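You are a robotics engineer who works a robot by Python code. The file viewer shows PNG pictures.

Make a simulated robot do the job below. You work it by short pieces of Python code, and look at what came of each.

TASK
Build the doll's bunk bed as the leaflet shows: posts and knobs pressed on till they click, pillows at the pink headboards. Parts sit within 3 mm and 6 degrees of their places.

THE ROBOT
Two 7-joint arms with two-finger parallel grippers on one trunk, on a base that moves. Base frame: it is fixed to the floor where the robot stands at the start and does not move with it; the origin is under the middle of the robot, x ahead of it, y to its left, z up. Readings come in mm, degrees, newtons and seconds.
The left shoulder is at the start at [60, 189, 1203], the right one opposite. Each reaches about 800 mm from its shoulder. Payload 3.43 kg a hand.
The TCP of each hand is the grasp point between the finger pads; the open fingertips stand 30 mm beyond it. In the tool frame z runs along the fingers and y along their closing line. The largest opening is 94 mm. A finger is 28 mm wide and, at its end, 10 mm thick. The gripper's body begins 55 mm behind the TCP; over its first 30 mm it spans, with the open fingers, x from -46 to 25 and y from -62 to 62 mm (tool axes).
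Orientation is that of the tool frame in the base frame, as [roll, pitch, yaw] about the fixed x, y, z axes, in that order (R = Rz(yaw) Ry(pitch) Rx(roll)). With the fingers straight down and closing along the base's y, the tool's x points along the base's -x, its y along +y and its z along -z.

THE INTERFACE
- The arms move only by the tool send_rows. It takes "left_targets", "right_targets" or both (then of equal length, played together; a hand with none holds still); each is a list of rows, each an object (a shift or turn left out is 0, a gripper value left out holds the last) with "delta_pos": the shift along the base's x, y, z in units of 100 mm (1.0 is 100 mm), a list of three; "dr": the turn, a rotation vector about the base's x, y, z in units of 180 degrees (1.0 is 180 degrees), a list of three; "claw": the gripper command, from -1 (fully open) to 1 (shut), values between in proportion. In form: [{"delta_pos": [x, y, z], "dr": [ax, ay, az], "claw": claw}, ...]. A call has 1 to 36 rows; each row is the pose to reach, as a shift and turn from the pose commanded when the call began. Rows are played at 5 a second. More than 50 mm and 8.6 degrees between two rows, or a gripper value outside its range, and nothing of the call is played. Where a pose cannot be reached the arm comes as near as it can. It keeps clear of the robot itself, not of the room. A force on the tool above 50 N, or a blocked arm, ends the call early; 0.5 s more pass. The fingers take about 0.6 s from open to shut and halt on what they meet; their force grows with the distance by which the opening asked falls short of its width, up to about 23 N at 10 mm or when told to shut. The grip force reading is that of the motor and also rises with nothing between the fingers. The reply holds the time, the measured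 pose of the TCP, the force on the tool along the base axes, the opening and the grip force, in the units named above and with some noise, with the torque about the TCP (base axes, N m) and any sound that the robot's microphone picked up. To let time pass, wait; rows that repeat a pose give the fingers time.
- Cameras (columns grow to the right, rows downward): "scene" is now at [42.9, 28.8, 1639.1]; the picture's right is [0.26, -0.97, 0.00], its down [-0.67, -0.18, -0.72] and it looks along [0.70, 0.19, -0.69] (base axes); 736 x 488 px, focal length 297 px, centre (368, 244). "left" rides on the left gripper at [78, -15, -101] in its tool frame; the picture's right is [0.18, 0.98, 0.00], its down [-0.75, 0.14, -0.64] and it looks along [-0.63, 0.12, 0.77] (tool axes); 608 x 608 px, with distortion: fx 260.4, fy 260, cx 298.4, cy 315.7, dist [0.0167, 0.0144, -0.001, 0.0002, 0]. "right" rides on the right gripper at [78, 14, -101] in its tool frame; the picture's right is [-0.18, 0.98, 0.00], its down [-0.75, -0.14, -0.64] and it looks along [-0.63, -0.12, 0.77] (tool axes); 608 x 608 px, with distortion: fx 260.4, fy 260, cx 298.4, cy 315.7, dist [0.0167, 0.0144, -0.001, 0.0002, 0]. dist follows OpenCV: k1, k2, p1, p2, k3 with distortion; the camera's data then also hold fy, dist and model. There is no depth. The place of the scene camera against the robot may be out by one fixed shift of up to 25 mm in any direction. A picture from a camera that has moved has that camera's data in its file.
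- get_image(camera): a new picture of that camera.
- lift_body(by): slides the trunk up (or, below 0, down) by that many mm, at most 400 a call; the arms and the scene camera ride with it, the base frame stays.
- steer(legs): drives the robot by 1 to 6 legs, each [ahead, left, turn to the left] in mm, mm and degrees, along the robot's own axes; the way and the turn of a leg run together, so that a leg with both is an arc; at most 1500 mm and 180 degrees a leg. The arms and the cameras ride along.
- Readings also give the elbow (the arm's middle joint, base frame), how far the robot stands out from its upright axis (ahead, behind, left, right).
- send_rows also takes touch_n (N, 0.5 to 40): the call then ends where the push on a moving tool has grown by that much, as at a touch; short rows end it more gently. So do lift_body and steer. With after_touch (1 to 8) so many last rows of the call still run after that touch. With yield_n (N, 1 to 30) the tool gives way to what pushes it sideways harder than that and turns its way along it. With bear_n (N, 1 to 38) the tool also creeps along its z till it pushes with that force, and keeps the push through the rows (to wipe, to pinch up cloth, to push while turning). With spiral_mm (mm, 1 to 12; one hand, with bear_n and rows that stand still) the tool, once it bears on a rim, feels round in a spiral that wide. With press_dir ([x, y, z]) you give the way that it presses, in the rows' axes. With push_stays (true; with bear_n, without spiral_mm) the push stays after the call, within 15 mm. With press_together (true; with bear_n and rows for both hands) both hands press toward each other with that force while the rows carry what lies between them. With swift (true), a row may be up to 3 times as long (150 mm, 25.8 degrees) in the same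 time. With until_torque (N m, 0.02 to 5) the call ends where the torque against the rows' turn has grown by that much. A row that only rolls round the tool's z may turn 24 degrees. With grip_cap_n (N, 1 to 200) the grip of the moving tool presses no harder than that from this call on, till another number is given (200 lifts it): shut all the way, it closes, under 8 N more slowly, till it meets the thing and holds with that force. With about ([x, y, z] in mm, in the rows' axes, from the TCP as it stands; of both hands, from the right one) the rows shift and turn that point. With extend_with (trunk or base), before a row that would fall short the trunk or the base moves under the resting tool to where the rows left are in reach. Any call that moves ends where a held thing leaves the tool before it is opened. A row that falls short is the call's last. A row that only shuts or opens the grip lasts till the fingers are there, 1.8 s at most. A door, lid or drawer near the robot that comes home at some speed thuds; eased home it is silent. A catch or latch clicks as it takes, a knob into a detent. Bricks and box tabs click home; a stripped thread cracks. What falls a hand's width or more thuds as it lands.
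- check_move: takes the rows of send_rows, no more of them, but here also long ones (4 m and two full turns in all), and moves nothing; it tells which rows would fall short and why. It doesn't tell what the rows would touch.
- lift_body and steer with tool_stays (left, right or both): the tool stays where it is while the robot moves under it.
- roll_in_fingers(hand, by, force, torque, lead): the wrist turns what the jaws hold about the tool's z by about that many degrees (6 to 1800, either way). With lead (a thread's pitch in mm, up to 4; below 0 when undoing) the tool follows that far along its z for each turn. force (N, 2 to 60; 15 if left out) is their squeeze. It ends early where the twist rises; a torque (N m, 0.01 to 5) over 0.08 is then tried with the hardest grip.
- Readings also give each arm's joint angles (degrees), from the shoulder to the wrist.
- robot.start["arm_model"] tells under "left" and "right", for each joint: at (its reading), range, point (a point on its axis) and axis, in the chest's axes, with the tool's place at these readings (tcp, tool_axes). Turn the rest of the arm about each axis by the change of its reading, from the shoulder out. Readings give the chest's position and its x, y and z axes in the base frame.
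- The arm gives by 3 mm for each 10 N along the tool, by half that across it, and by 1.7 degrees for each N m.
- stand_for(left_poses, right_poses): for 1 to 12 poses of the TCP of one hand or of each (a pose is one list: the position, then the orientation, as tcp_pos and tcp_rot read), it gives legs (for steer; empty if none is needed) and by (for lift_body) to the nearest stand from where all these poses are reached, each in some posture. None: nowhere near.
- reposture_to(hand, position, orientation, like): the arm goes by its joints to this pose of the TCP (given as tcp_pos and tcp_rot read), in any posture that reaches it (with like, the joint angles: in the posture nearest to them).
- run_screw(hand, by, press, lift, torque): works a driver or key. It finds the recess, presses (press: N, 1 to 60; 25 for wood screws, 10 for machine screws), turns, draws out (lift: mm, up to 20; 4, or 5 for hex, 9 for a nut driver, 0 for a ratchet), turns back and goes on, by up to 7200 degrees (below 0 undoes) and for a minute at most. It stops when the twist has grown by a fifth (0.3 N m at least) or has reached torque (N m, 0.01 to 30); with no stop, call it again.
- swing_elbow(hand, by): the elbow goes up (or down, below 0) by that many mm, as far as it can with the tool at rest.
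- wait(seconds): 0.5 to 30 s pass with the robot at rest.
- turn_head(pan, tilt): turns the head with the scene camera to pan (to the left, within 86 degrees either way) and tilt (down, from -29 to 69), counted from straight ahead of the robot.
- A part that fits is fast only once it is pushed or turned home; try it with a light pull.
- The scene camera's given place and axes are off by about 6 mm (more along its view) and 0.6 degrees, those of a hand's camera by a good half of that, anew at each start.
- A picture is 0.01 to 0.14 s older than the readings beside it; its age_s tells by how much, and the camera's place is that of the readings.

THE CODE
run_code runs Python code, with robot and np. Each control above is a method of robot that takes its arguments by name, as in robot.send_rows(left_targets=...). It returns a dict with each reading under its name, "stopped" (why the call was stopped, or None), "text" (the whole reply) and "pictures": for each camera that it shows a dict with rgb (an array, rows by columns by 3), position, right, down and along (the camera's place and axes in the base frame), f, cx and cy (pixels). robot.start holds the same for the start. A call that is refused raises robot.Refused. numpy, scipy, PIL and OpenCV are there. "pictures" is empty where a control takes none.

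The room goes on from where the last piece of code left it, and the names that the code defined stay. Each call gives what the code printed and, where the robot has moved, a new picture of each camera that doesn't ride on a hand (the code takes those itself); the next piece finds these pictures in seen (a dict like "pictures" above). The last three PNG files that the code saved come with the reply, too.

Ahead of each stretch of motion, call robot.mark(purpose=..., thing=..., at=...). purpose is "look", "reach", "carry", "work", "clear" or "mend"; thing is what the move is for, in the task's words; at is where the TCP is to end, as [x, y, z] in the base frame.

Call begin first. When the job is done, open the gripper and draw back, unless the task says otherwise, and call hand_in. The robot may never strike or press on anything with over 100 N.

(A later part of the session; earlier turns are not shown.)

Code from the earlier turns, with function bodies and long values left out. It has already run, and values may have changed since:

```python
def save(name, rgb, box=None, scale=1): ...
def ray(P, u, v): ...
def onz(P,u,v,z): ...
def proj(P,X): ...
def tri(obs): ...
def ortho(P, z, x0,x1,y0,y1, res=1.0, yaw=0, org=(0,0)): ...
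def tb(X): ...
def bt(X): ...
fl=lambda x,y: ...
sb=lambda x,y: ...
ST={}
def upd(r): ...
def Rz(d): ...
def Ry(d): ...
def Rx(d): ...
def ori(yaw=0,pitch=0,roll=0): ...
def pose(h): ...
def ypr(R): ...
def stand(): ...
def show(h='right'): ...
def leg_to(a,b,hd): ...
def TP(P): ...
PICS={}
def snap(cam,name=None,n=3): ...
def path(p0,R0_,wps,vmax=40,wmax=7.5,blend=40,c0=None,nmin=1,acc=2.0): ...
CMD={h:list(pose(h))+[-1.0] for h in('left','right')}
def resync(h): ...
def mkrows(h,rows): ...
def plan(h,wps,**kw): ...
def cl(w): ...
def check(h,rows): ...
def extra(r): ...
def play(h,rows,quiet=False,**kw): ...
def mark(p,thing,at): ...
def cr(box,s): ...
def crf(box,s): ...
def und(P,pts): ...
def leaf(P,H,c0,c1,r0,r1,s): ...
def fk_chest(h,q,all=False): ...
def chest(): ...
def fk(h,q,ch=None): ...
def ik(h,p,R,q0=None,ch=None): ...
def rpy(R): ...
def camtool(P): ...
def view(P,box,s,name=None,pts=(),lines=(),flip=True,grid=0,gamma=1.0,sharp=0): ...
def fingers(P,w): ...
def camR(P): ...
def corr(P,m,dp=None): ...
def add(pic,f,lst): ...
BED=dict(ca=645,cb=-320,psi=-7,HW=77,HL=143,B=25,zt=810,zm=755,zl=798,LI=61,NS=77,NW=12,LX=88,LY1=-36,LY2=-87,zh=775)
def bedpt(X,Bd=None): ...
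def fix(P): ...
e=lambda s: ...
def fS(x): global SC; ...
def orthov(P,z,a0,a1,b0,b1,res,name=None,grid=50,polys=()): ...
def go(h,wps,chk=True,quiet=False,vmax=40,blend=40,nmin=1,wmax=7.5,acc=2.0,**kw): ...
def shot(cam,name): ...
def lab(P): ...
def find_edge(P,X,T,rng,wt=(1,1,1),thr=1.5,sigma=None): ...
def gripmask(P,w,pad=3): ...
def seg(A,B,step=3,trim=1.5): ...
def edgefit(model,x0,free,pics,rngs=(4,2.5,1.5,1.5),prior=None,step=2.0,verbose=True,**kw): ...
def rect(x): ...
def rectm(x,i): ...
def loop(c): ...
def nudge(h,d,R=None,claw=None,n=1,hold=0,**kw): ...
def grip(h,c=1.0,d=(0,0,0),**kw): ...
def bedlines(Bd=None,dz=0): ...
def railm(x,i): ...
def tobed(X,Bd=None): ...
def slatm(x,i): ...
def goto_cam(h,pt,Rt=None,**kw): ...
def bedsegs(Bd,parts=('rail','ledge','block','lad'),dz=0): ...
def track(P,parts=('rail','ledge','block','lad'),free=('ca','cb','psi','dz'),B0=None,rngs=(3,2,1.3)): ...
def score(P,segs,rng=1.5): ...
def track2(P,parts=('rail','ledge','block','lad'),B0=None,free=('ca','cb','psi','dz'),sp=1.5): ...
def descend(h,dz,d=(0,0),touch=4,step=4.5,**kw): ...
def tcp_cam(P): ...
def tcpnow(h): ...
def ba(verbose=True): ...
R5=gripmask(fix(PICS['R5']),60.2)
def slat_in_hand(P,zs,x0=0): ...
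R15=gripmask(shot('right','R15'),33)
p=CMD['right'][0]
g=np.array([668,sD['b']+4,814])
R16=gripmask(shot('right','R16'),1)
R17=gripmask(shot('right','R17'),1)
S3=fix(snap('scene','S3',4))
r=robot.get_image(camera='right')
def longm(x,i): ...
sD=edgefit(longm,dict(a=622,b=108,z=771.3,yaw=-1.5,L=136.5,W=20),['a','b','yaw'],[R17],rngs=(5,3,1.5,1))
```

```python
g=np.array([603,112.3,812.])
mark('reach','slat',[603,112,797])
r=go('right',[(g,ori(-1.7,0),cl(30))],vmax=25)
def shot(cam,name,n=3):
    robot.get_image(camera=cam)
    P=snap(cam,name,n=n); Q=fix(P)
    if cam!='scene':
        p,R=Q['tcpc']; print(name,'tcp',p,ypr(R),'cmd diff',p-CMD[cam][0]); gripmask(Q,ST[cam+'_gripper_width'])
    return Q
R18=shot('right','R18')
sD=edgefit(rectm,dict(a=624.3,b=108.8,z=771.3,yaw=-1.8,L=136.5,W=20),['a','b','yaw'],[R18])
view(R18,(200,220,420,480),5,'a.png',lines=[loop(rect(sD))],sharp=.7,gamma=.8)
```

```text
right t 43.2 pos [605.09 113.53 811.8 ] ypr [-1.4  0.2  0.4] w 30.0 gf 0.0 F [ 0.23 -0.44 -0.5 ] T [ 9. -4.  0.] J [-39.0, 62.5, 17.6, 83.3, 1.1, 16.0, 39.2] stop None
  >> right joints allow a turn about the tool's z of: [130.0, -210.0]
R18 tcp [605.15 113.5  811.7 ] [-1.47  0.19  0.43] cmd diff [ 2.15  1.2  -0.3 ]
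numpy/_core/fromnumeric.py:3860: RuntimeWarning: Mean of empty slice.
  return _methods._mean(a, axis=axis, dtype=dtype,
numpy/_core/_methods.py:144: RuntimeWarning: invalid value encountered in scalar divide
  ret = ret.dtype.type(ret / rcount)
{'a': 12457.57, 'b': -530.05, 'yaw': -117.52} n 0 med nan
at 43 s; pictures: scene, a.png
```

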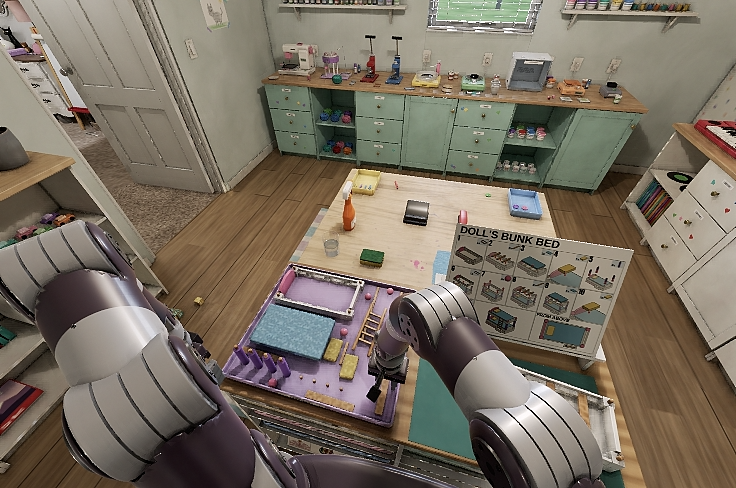

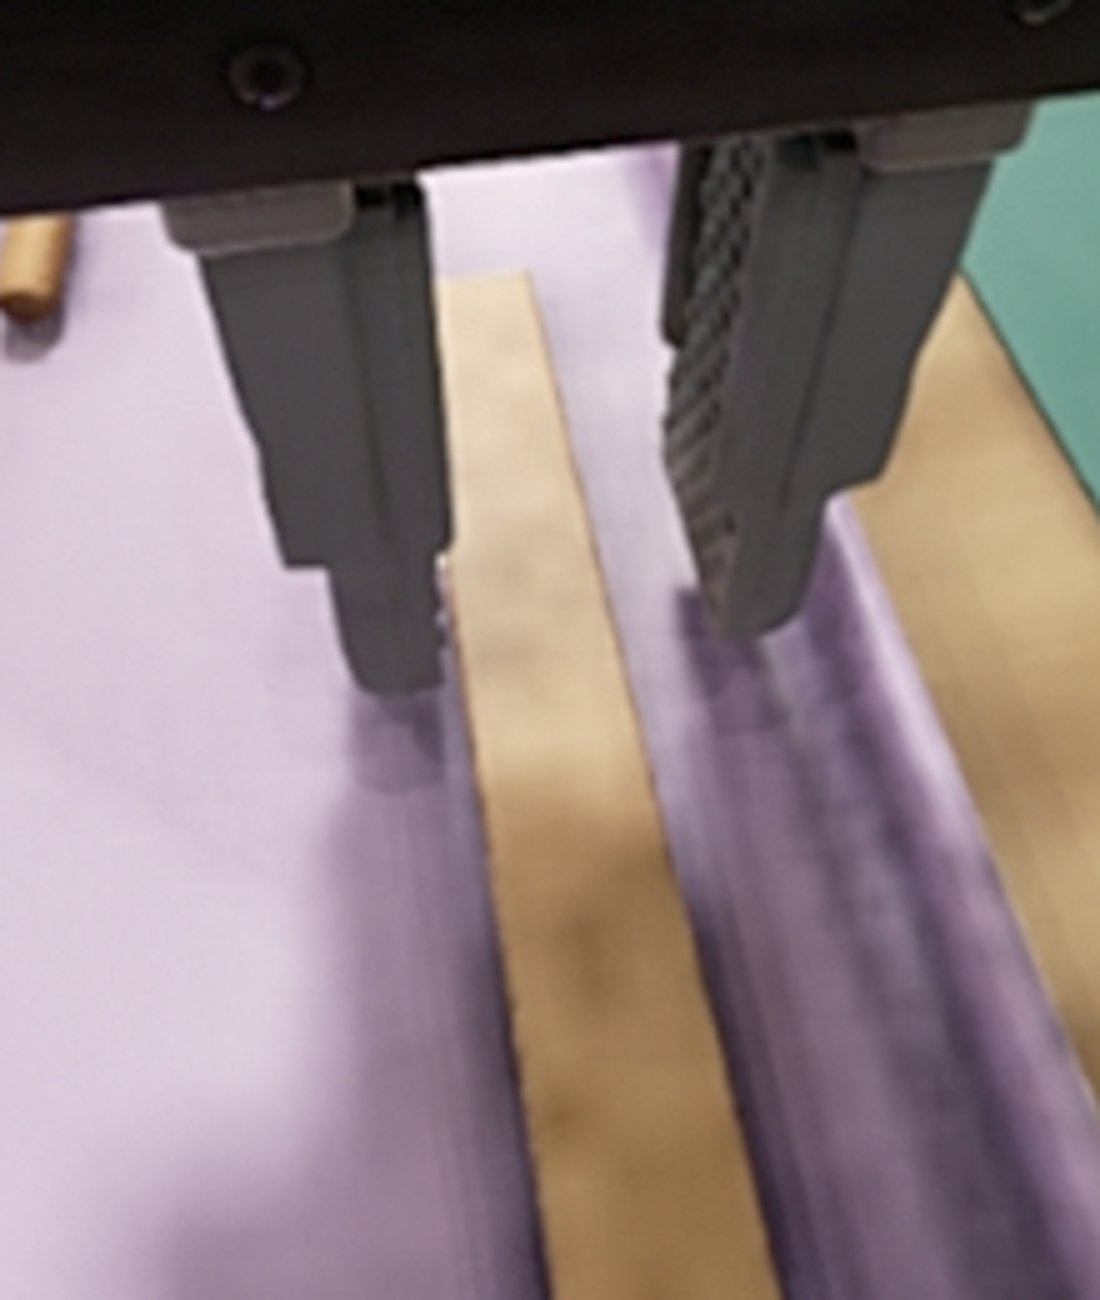

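```python
R19=shot('right','R19')
view(R19,(0,200,608,608),2.2,'a.png',sharp=.7,gamma=.8)
orthov(R19,771.3,490,720,60,220,0.2,'b.png',grid=10)
print(np.abs(R19['rgb'].astype(int)-R18['rgb']).max(2).mean())
```

```text
R19 tcp [605.15 113.5  811.7 ] [-1.47  0.19  0.43] cmd diff [ 2.15  1.2  -0.3 ]
4.890846823060942
at 43 s; pictures: a.png, b.png
```

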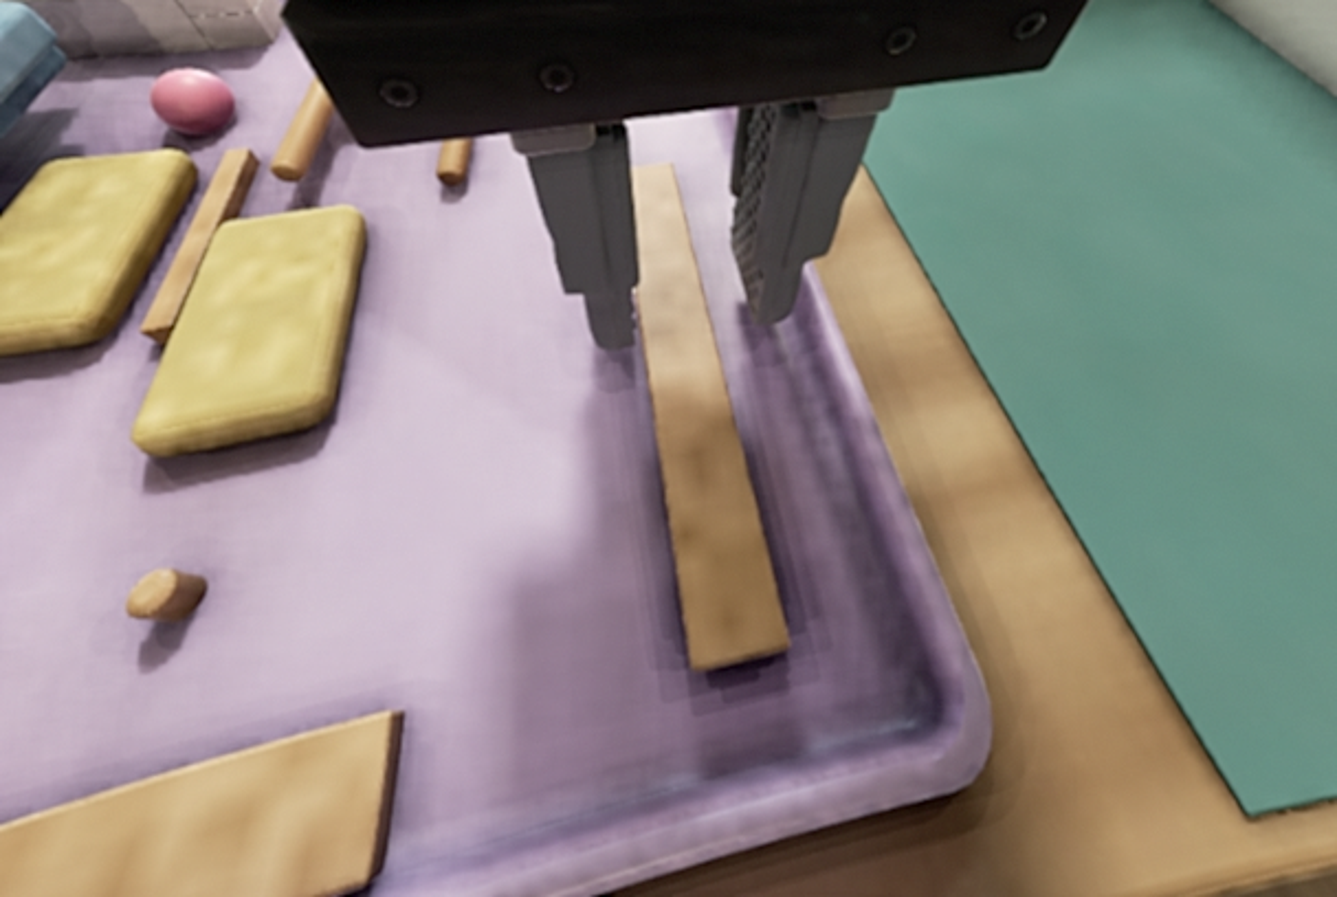

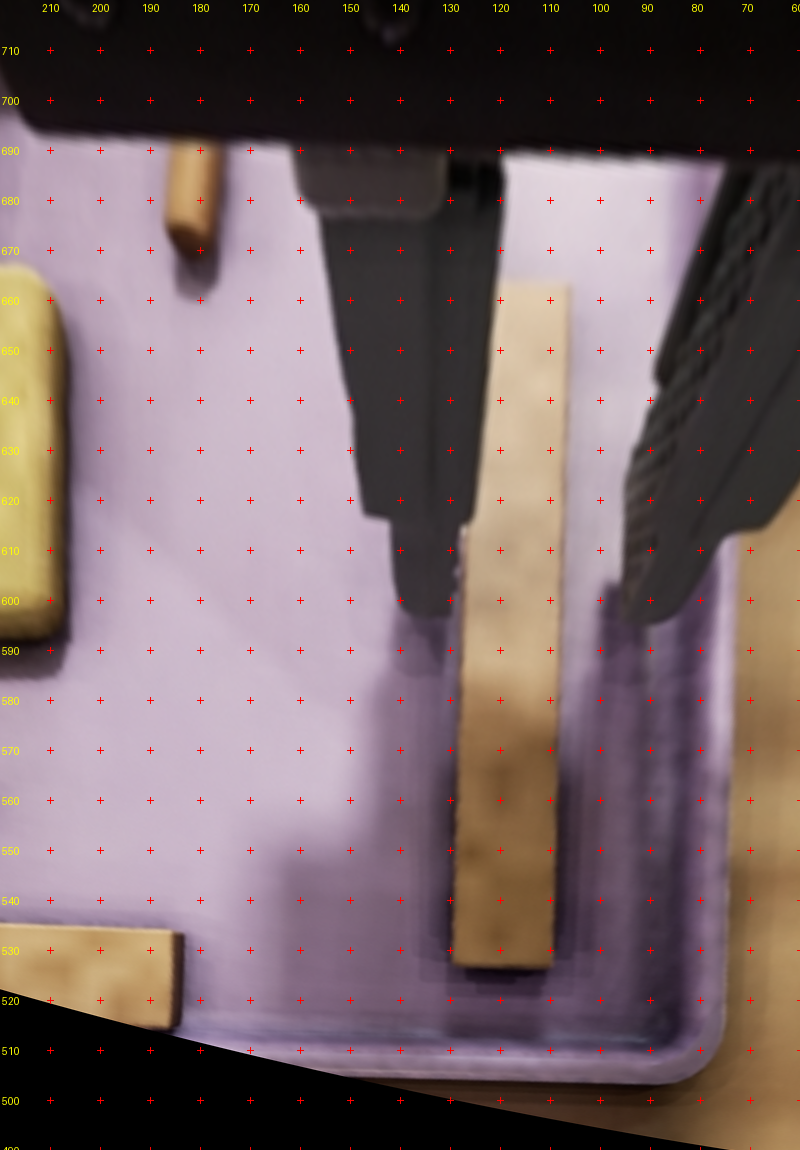

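```python
s1=edgefit(rectm,dict(a=595.3,b=118,z=771.3,yaw=-1.6,L=136.5,W=20),['a','b','yaw'],[R19])
upd(robot.wait(seconds=0.5)); R20=shot('right','R20')
sD=edgefit(rectm,s1,['a','b','yaw'],[R20])
assert abs(sD['a']-s1['a'])<1.5 and abs(sD['b']-s1['b'])<1
p,R=R20['tcpc']; d=np.array([sD['a']-1,sD['b'],797.2])-p; print(d)
c=CMD['right'][0]
r=go('right',[(c+[d[0],d[1],-4],ori(-1.7,-0.1,-0.2)),(c+d,None)],vmax=8,blend=3)
r=grip('right',1.0)
R21=shot('right','R21'); ZS=R21['tcpc'][0][2]-771.3; t,x=slat_in_hand(R21,ZS,-1)
view(R21,(240,230,420,480),4,'a.png',lines=[loop(rect(x))],sharp=.7,gamma=.8)
```

```text
{'a': 594.83, 'b': 117.8, 'yaw': -1.49} n 55 med 0.24
R20 tcp [605.38 113.49 811.72] [-1.46  0.09  0.43] cmd diff [ 2.38  1.19 -0.28]
{'a': 594.97, 'b': 117.9, 'yaw': -1.6} n 53 med 0.25
[-11.41   4.41 -14.52]
right t 45.1 pos [594.72 115.74 796.6 ] ypr [-1.7 -0.  -0.2] w 30.0 gf 0.1 F [-0.13 -0.27  0.  ] T [27.  9.  0.] J [-40.6, 64.4, 18.2, 82.4, -0.5, 14.9, 42.3] stop None
  >> right joints allow a turn about the tool's z of: [130.0, -210.0]
right t 45.7 pos [594.45 116.32 796.6 ] ypr [-1.7 -0.  -0.2] w 18.6 gf 22.9 F [ 0.31  0.18 -0.2 ] T [ 9. -4. 20.] J [-40.6, 64.5, 18.1, 82.3, -0.5, 15.1, 42.4] stop None
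  >> right joints allow a turn about the tool's z of: [130.0, -210.0]
R21 tcp [593.84 116.53 796.52] [-1.64 -0.03 -0.23] cmd diff [ 2.25 -0.18 -0.96]
slat in tool [-0.96  0.07 25.22] W 20.32 dyaw -0.0
at 46 s; pictures: scene, a.png
```

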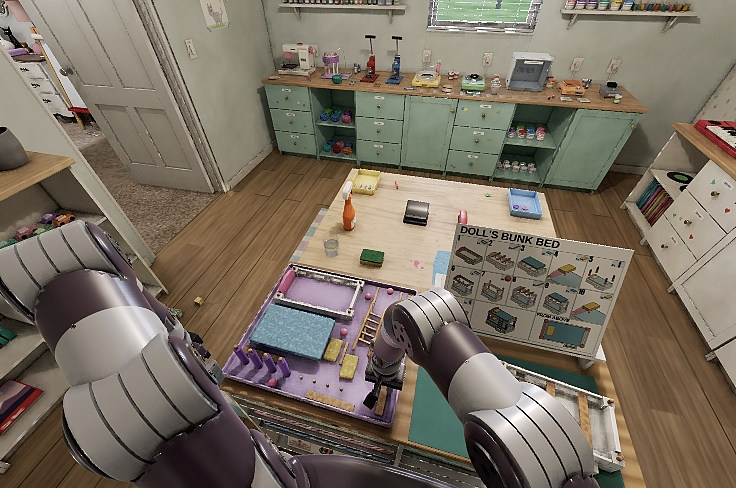

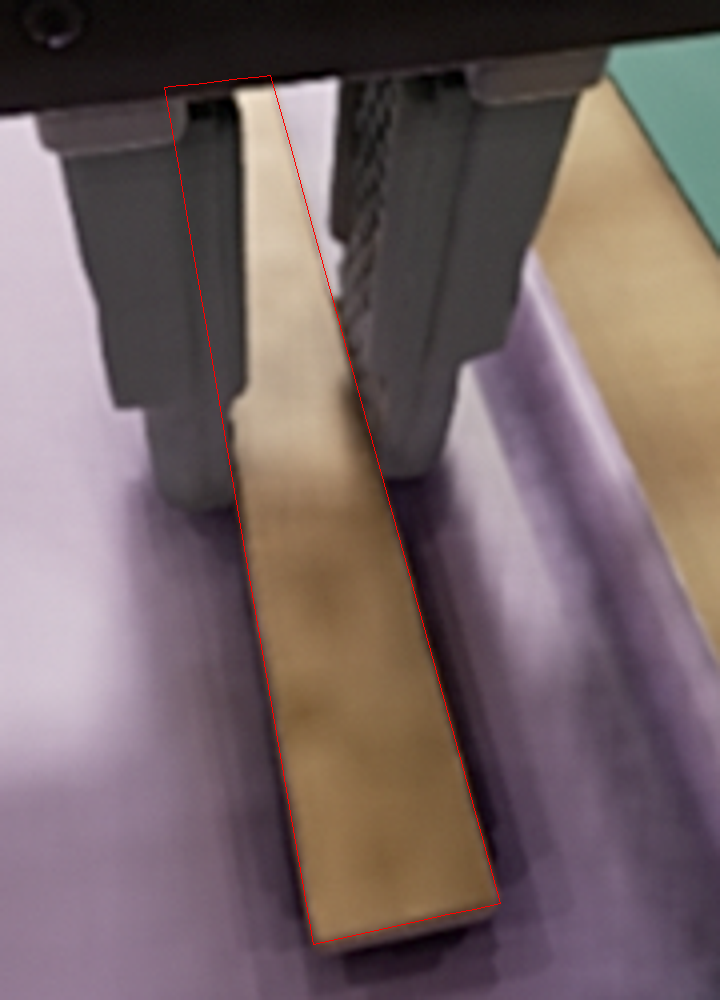

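```python
tgt=bedpt([t[0]+0.5,75,817.5+5+ZS+5])
mark('carry','slat',bedpt([0,75,807+ZS]))
p=CMD['right'][0]
r=go('right',[(p+[0,-3,65],None),([625,-80,922],ori(-6,0)),(tgt+[0,5,62],ori(BED['psi'],0)),(tgt,None)],blend=25,vmax=42)
R22=shot('right','R22')
xb=track2(R22); t,x=slat_in_hand(R22,ZS,t[0]); e=tobed([x['a'],x['b'],x['z']-xb['dz']],xb); print('slat in bed',e,x['yaw']-xb['psi'])
view(R22,(100,230,500,560),3.6,'a.png',lines=[list(s) for s in bedsegs(xb,dz=xb['dz'])]+[loop(rect(x))],sharp=.7,gamma=.8)
```

```text
right t 48.7 pos [ 644.05 -227.28  852.3 ] ypr [-8. -0. -0.] w 18.6 gf 23.2 F [0.36 0.05 0.5 ] T [-36.  17.   0.] J [12.0, 51.4, 21.6, 96.2, 0.2, 10.7, -4.5] stop None
  >> right joints allow a turn about the tool's z of: [180.0, -160.0]
R22 tcp [ 644.28 -227.01  852.14] [-8.03 -0.01 -0.04] cmd diff [ 0.14  1.6  -0.58]
[238, 237, 237, 218, 217, 191, 137, 133, 117] {'ca': 633.06, 'cb': -303.3, 'psi': -8.26, 'dz': 1.05}
slat in tool [ 1.65  0.14 25.22] W 19.92 dyaw 0.12
slat in bed [ -1.52  77.22 825.87] 0.3526201827743547
at 49 s; pictures: scene, a.png
```

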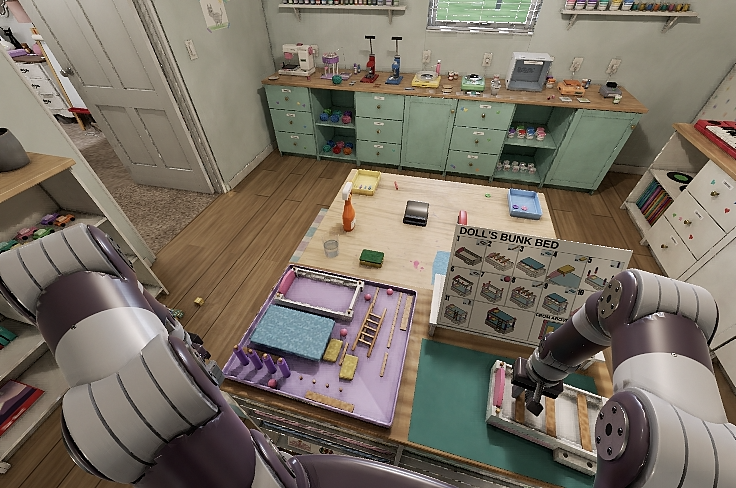

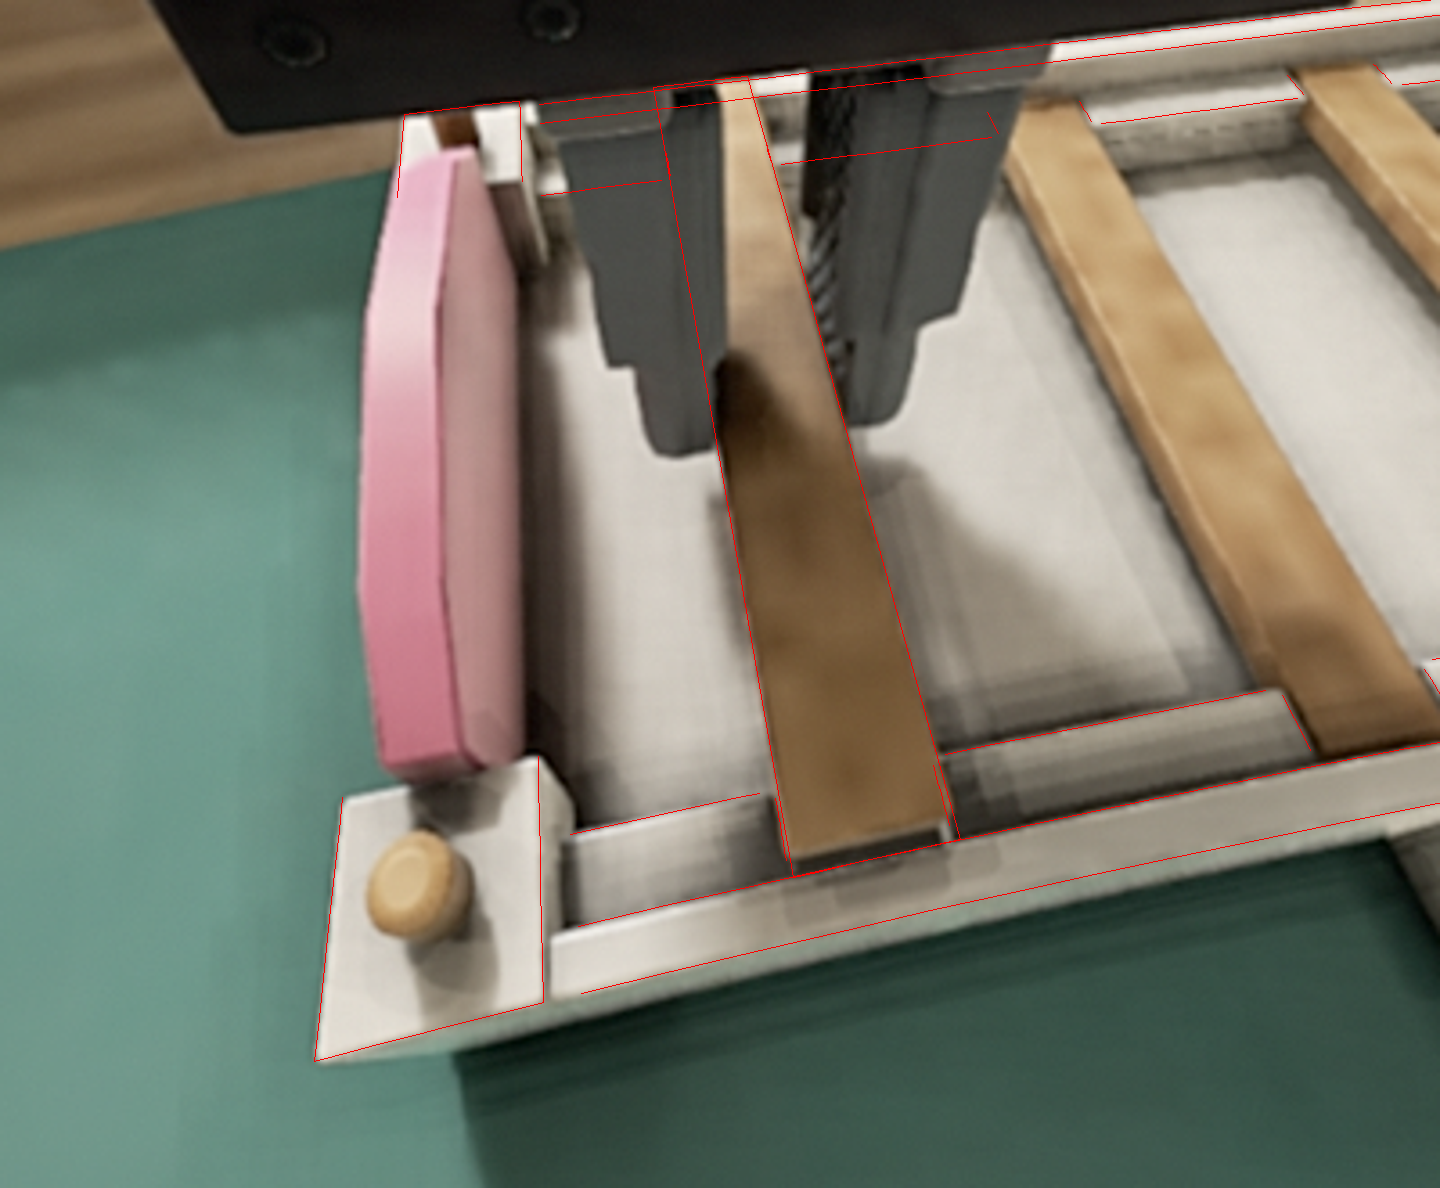

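```python
CMD['right'][1]=Rz(-0.25)@CMD['right'][1]
d=Rz(-8.2)@np.array([-0.8,-2.2,0])
p0,Rc,c0=CMD['right']
rows=[(p0+d+[0,0,-z],Rc,c0) for z in(1.5,4.5,8,11.5,15,18,20.5)]
r=play('right',rows,touch_n=4); print(tcpnow('right')[0][2]-ZS)
```

```text
right t 50.1 pos [ 645.94 -231.41  845.4 ] ypr [-8.1 -0.1 -0. ] w 18.6 gf 22.5 F [-0.99  0.25 -0.2 ] T [  9.  18. -10.] J [12.6, 52.3, 21.7, 95.3, 0.2, 10.6, -5.0] stop stopped in row 5 (right hand): the force on the tool changed by as much as was asked; the commanded pose now lies on the row's line, as far along as the tool got
  >> right joints allow a turn about the tool's z of: [180.0, -160.0] | stopped in row 5 (right hand): the force on the tool changed by as much as was asked; the commanded pose now lies on the row's line, as far along as the tool got
820.5499673564221
at 50 s; pictures: scene
```

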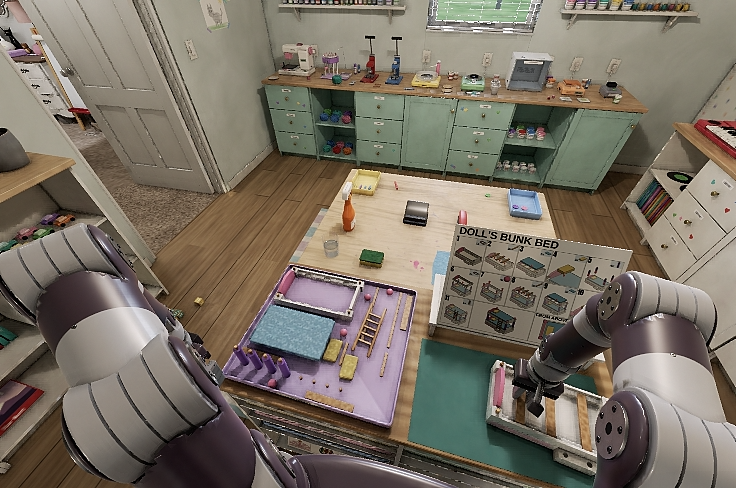

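```python
print(stand(),tb(ST['chest position']),ST['chest axes'])
R23=shot('right','R23')
xb=track2(R23); p,R=R23['tcpc']; c=p+R@np.array([-0.4,0.14,ZS]); x=dict(x,a=c[0],b=c[1],z=c[2],yaw=ypr(R)[0]+.1)
e=tobed([x['a'],x['b'],x['z']-xb['dz']],xb); print('slat in bed',e,x['yaw']-xb['psi'])
view(R23,(100,230,500,560),3.6,'a.png',lines=[list(s) for s in bedsegs(xb,dz=xb['dz'])]+[loop(rect(x))],sharp=.7,gamma=.8)
```

```text
[222.32  39.72  -0.3 ] [ 224.62   41.27 1203.8 ] [[0.9031, 0.4295, -0.0017], [-0.4295, 0.9031, -0.0005], [0.0013, 0.0011, 1.0]]
R23 tcp [ 645.98 -231.74  845.77] [-8.1  -0.07 -0.05] cmd diff [ 0.04 -0.33  0.37]
[220, 218, 216, 181, 180, 152, 150, 113, 110] {'ca': 634.04, 'cb': -304.11, 'psi': -8.28, 'dz': 0.54}
slat in bed [  1.76  73.45 820.01] 0.28768986399565755
at 50 s; pictures: a.png
```

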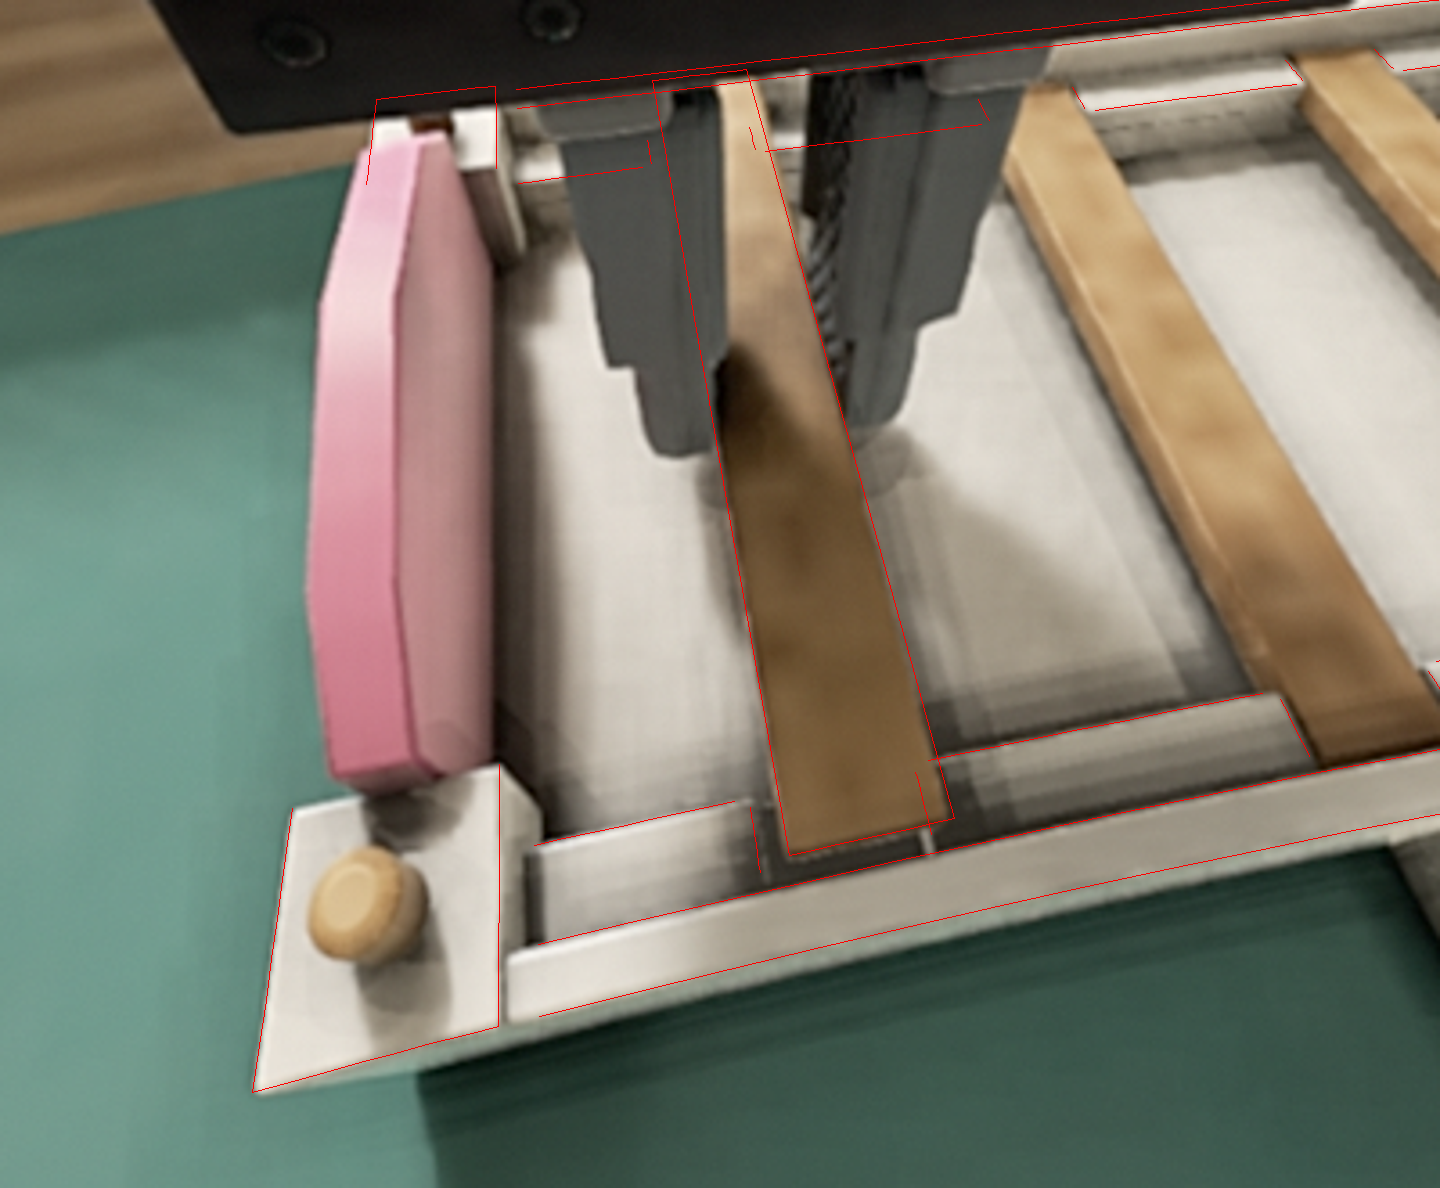

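```python
pr=pose('right')[0]; d=Rz(-8.2)@np.array([-2.0,1.55,0.3]); want=pr+d
CMD['right'][1]=ori(-8.3,0)
r=nudge('right',d); e=pose('right')[0]-want; print('err',Rz(8.2)@e, ST['chest axes'][2])
```

```text
right t 50.8 pos [ 643.65 -230.19  846.6 ] ypr [-8.   0.1 -0. ] w 18.6 gf 23.2 F [ 2.06 -0.33 -1.3 ] T [-66. -46.  30.] J [12.5, 51.8, 22.0, 96.1, 0.1, 9.9, -4.8] stop None
  >> right joints allow a turn about the tool's z of: [180.0, -160.0]
err [-0.45 -0.67  0.9 ] [0.0012, 0.0012, 1.0]
at 51 s; pictures: scene
```

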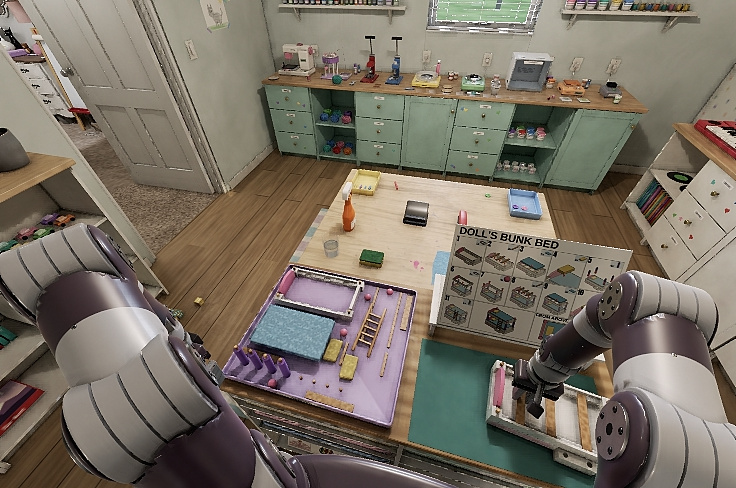

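```python
d=Rz(-8.2)@np.array([0.6,0.5,0])
r=descend('right',15,d[:2],touch=4,step=3.5); print(tcpnow('right')[0][2]-ZS, Rz(8.2)@(pose('right')[0]-want))
R24=shot('right','R24')
view(R24,(100,230,500,560),3.6,'a.png',sharp=.7,gamma=.8)
```

```text
right t 52.6 pos [ 643.53 -228.36  836.1 ] ypr [-8.  -0.4 -0.1] w 18.6 gf 22.8 F [ 0.05 -0.36  3.3 ] T [ -8. -40.  20.] J [12.2, 54.1, 21.9, 94.1, -0.3, 10.3, -4.2] stop stopped in row 5 (right hand): the force on the tool changed by as much as was asked; the commanded pose now lies on the row's line, as far along as the tool got
  >> right joints allow a turn about the tool's z of: [180.0, -160.0] | stopped in row 5 (right hand): the force on the tool changed by as much as was asked; the commanded pose now lies on the row's line, as far along as the tool got
810.784997020522 [-0.83  1.12 -9.6 ]
R24 tcp [ 643.51 -228.67  836.  ] [-8.02 -0.42 -0.09] cmd diff [-0.02 -0.31 -0.1 ]
at 53 s; pictures: scene, a.png
```

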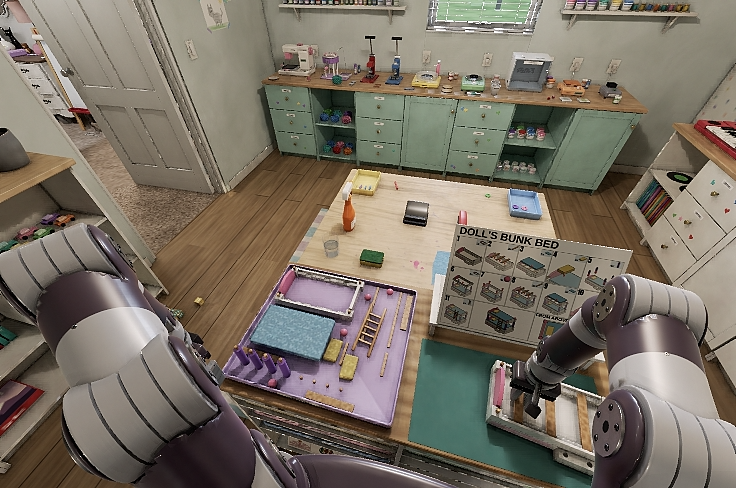

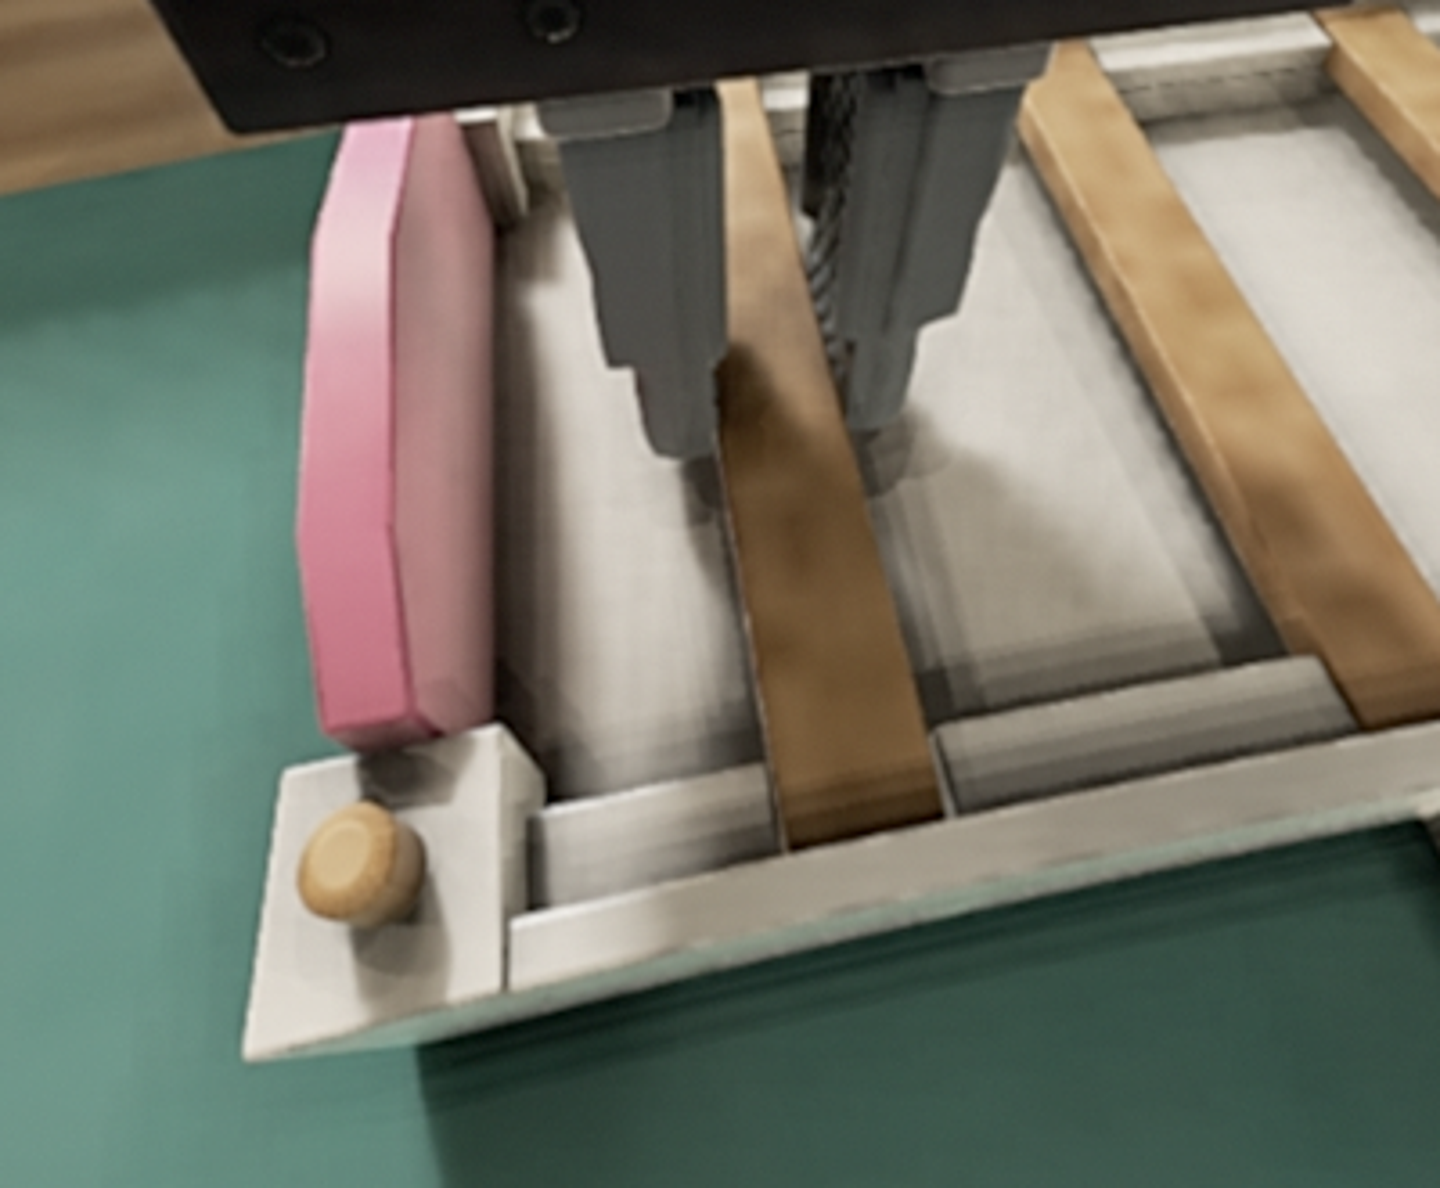

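```python
CMD['right'][1]=ori(-8.45,-0.2)
d=Rz(-8.2)@np.array([0.3,-0.9,0]); p0,Rc,c0=CMD['right']
rows=[(p0+d+[0,0,-z],Rc,c0) for z in(0,1.2,2.6,3.8)]
r=play('right',rows,touch_n=5); print(tcpnow('right')[0][2]-ZS, Rz(8.2)@(pose('right')[0]-want))
```

```text
right t 53.6 pos [ 643.46 -229.88  831.8 ] ypr [-8.4 -0.3  0.3] w 18.6 gf 23.6 F [-0.29  1.7   4.3 ] T [ 77. 207. -50.] J [12.7, 54.6, 22.1, 93.6, 2.0, 10.0, -6.6] stop None
  >> right joints allow a turn about the tool's z of: [180.0, -160.0]
806.7607437722887 [ -0.68  -0.39 -13.9 ]
at 54 s; pictures: scene
```

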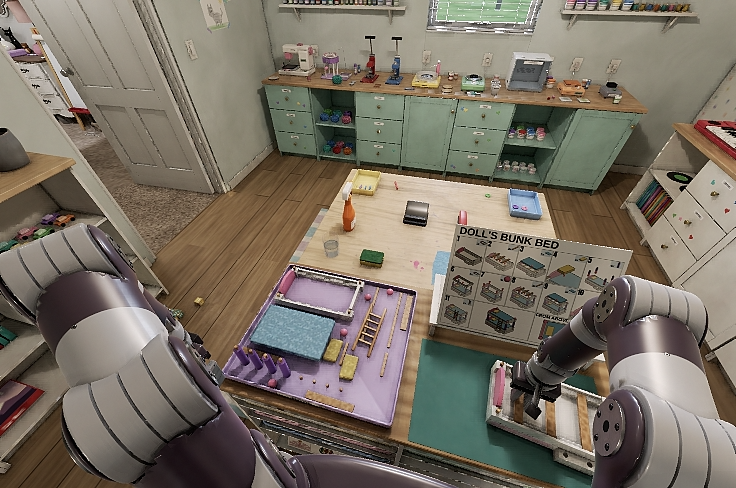

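```python
p=CMD['right'][0]
mark('clear','slat',[615,-235,935])
r=grip('right',cl(34),quiet=True)
r=go('right',[(p+[0,0,55],None),([615,-235,935],ori(-4,0),cl(70))],blend=25)
R25=shot('right','R25')
view(R25,(130,230,608,530),3,'a.png',sharp=.7,gamma=.9)
S4=fix(snap('scene','S4',4))
view(R5,(0,250,130,470),6,'b.png',sharp=.7,gamma=.7)
view(fix(PICS['L1']),(310,215,560,345),5.6,'c.png',sharp=.7,gamma=.6)
```

```text
>> right joints allow a turn about the tool's z of: [180.0, -160.0]
right t 55.4 pos [ 611.96 -234.92  932.1 ] ypr [-3.7  0.4  0.2] w 70.5 gf 0.1 F [ 0.22  0.23 -0.6 ] T [-18. -14. -10.] J [14.6, 34.7, 22.1, 109.2, 0.8, 13.6, -11.9] stop None
  >> right joints allow a turn about the tool's z of: [180.0, -160.0]
R25 tcp [ 611.97 -235.07  931.98] [-3.68  0.37  0.11] cmd diff [-3.03 -0.07 -3.02]
at 55 s; pictures: scene, a.png, b.png, c.png
```

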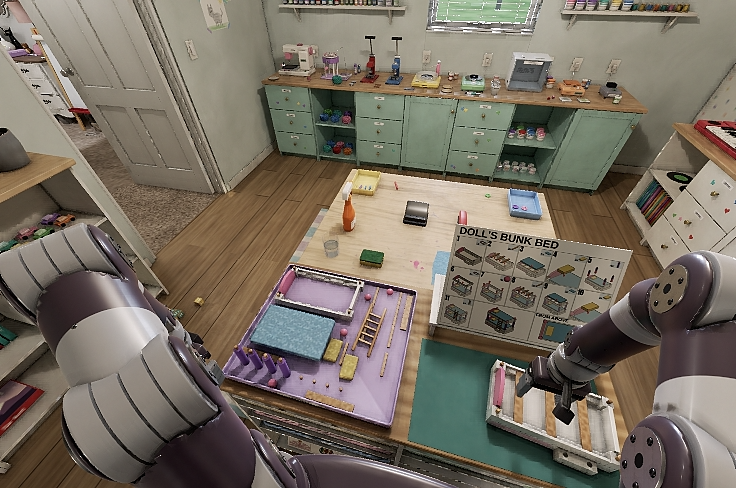

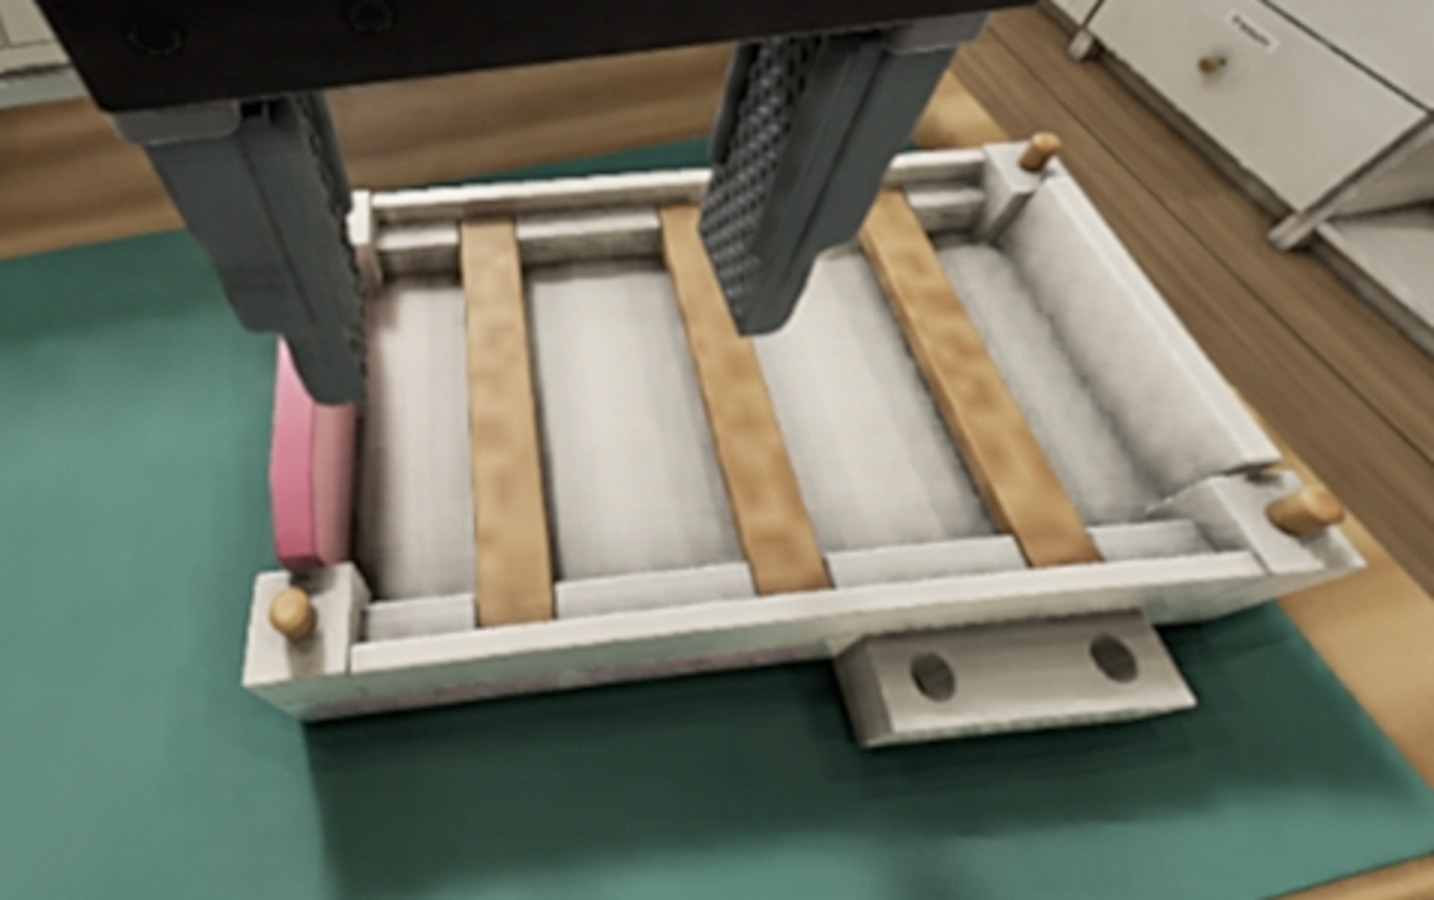

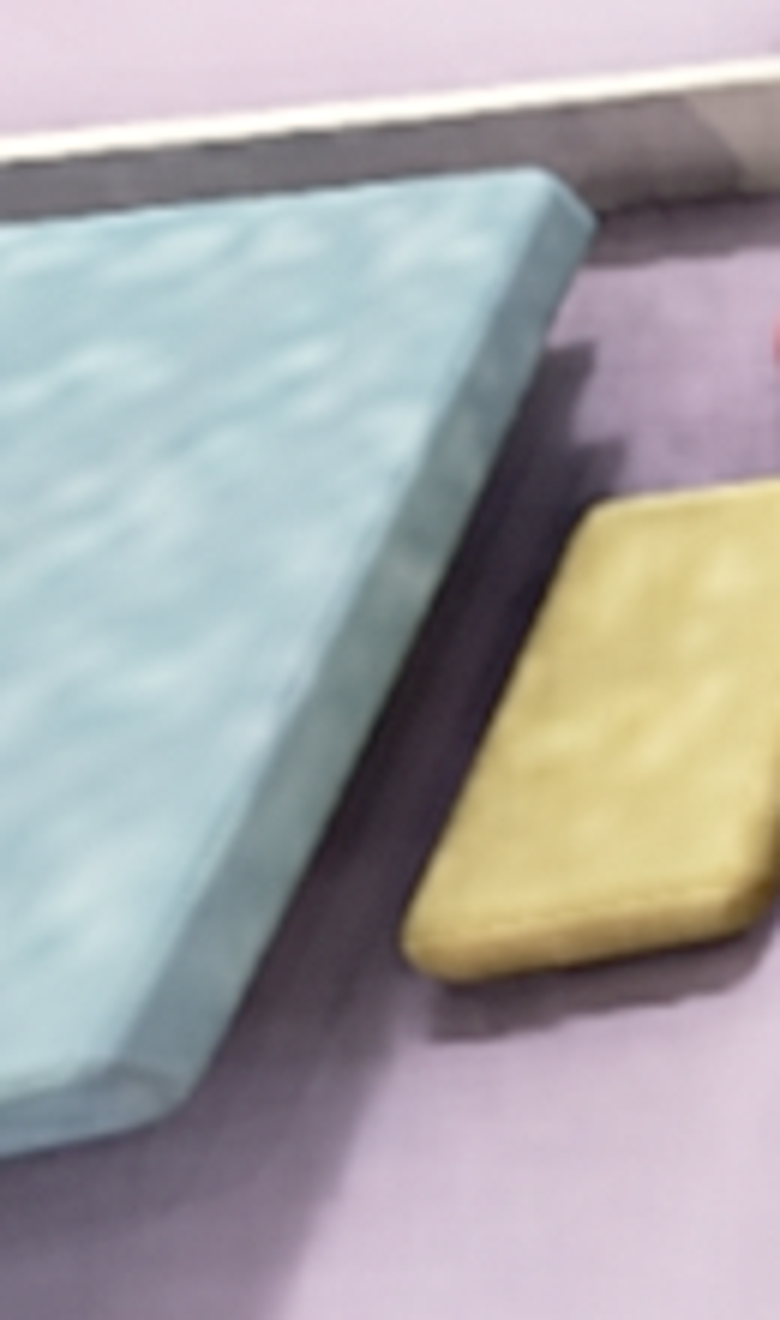

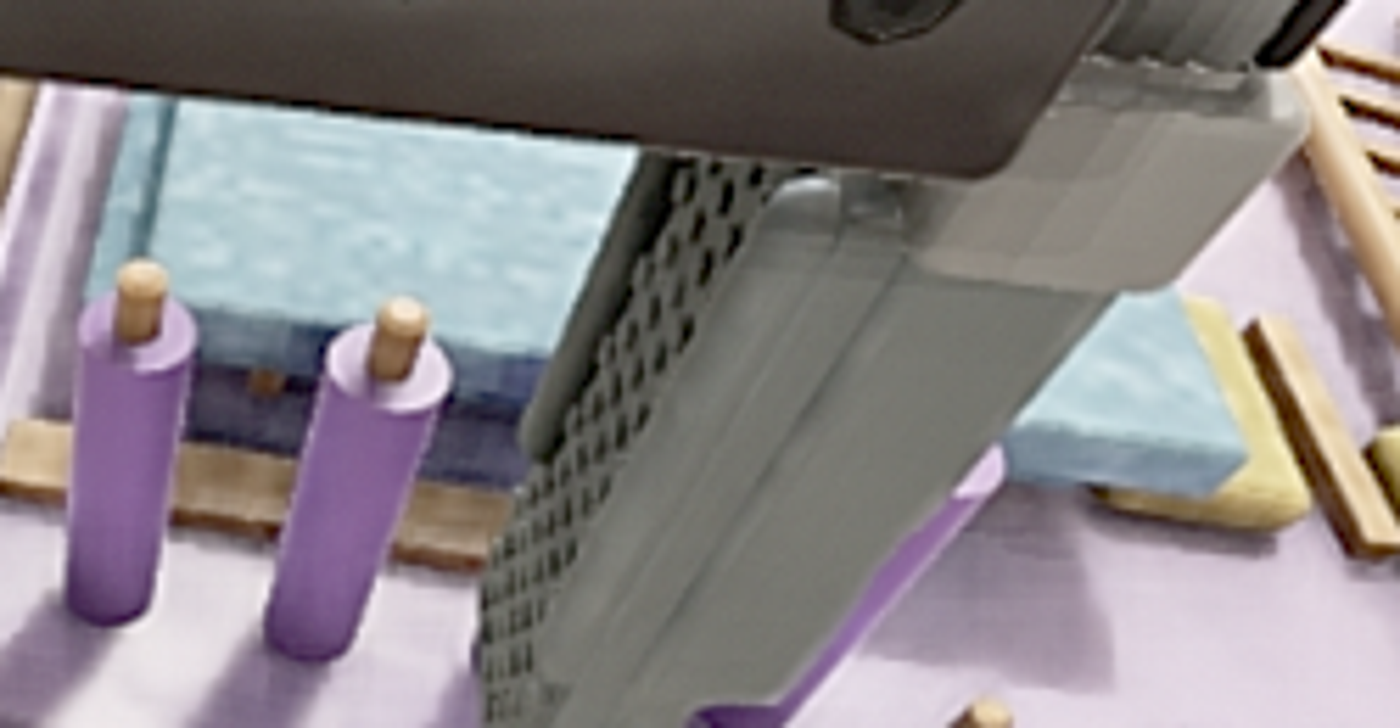

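```python
view(PICS['L1'],(180,270,260,350),12,'a.png',gamma=.8)
view(PICS['L1'],(370,300,450,380),12,'b.png',gamma=.8)
view(PICS['L0'],(60,230,400,380),4.2,'c.png',gamma=.7)
```

```text
at 55 s; pictures: a.png, b.png, c.png
```

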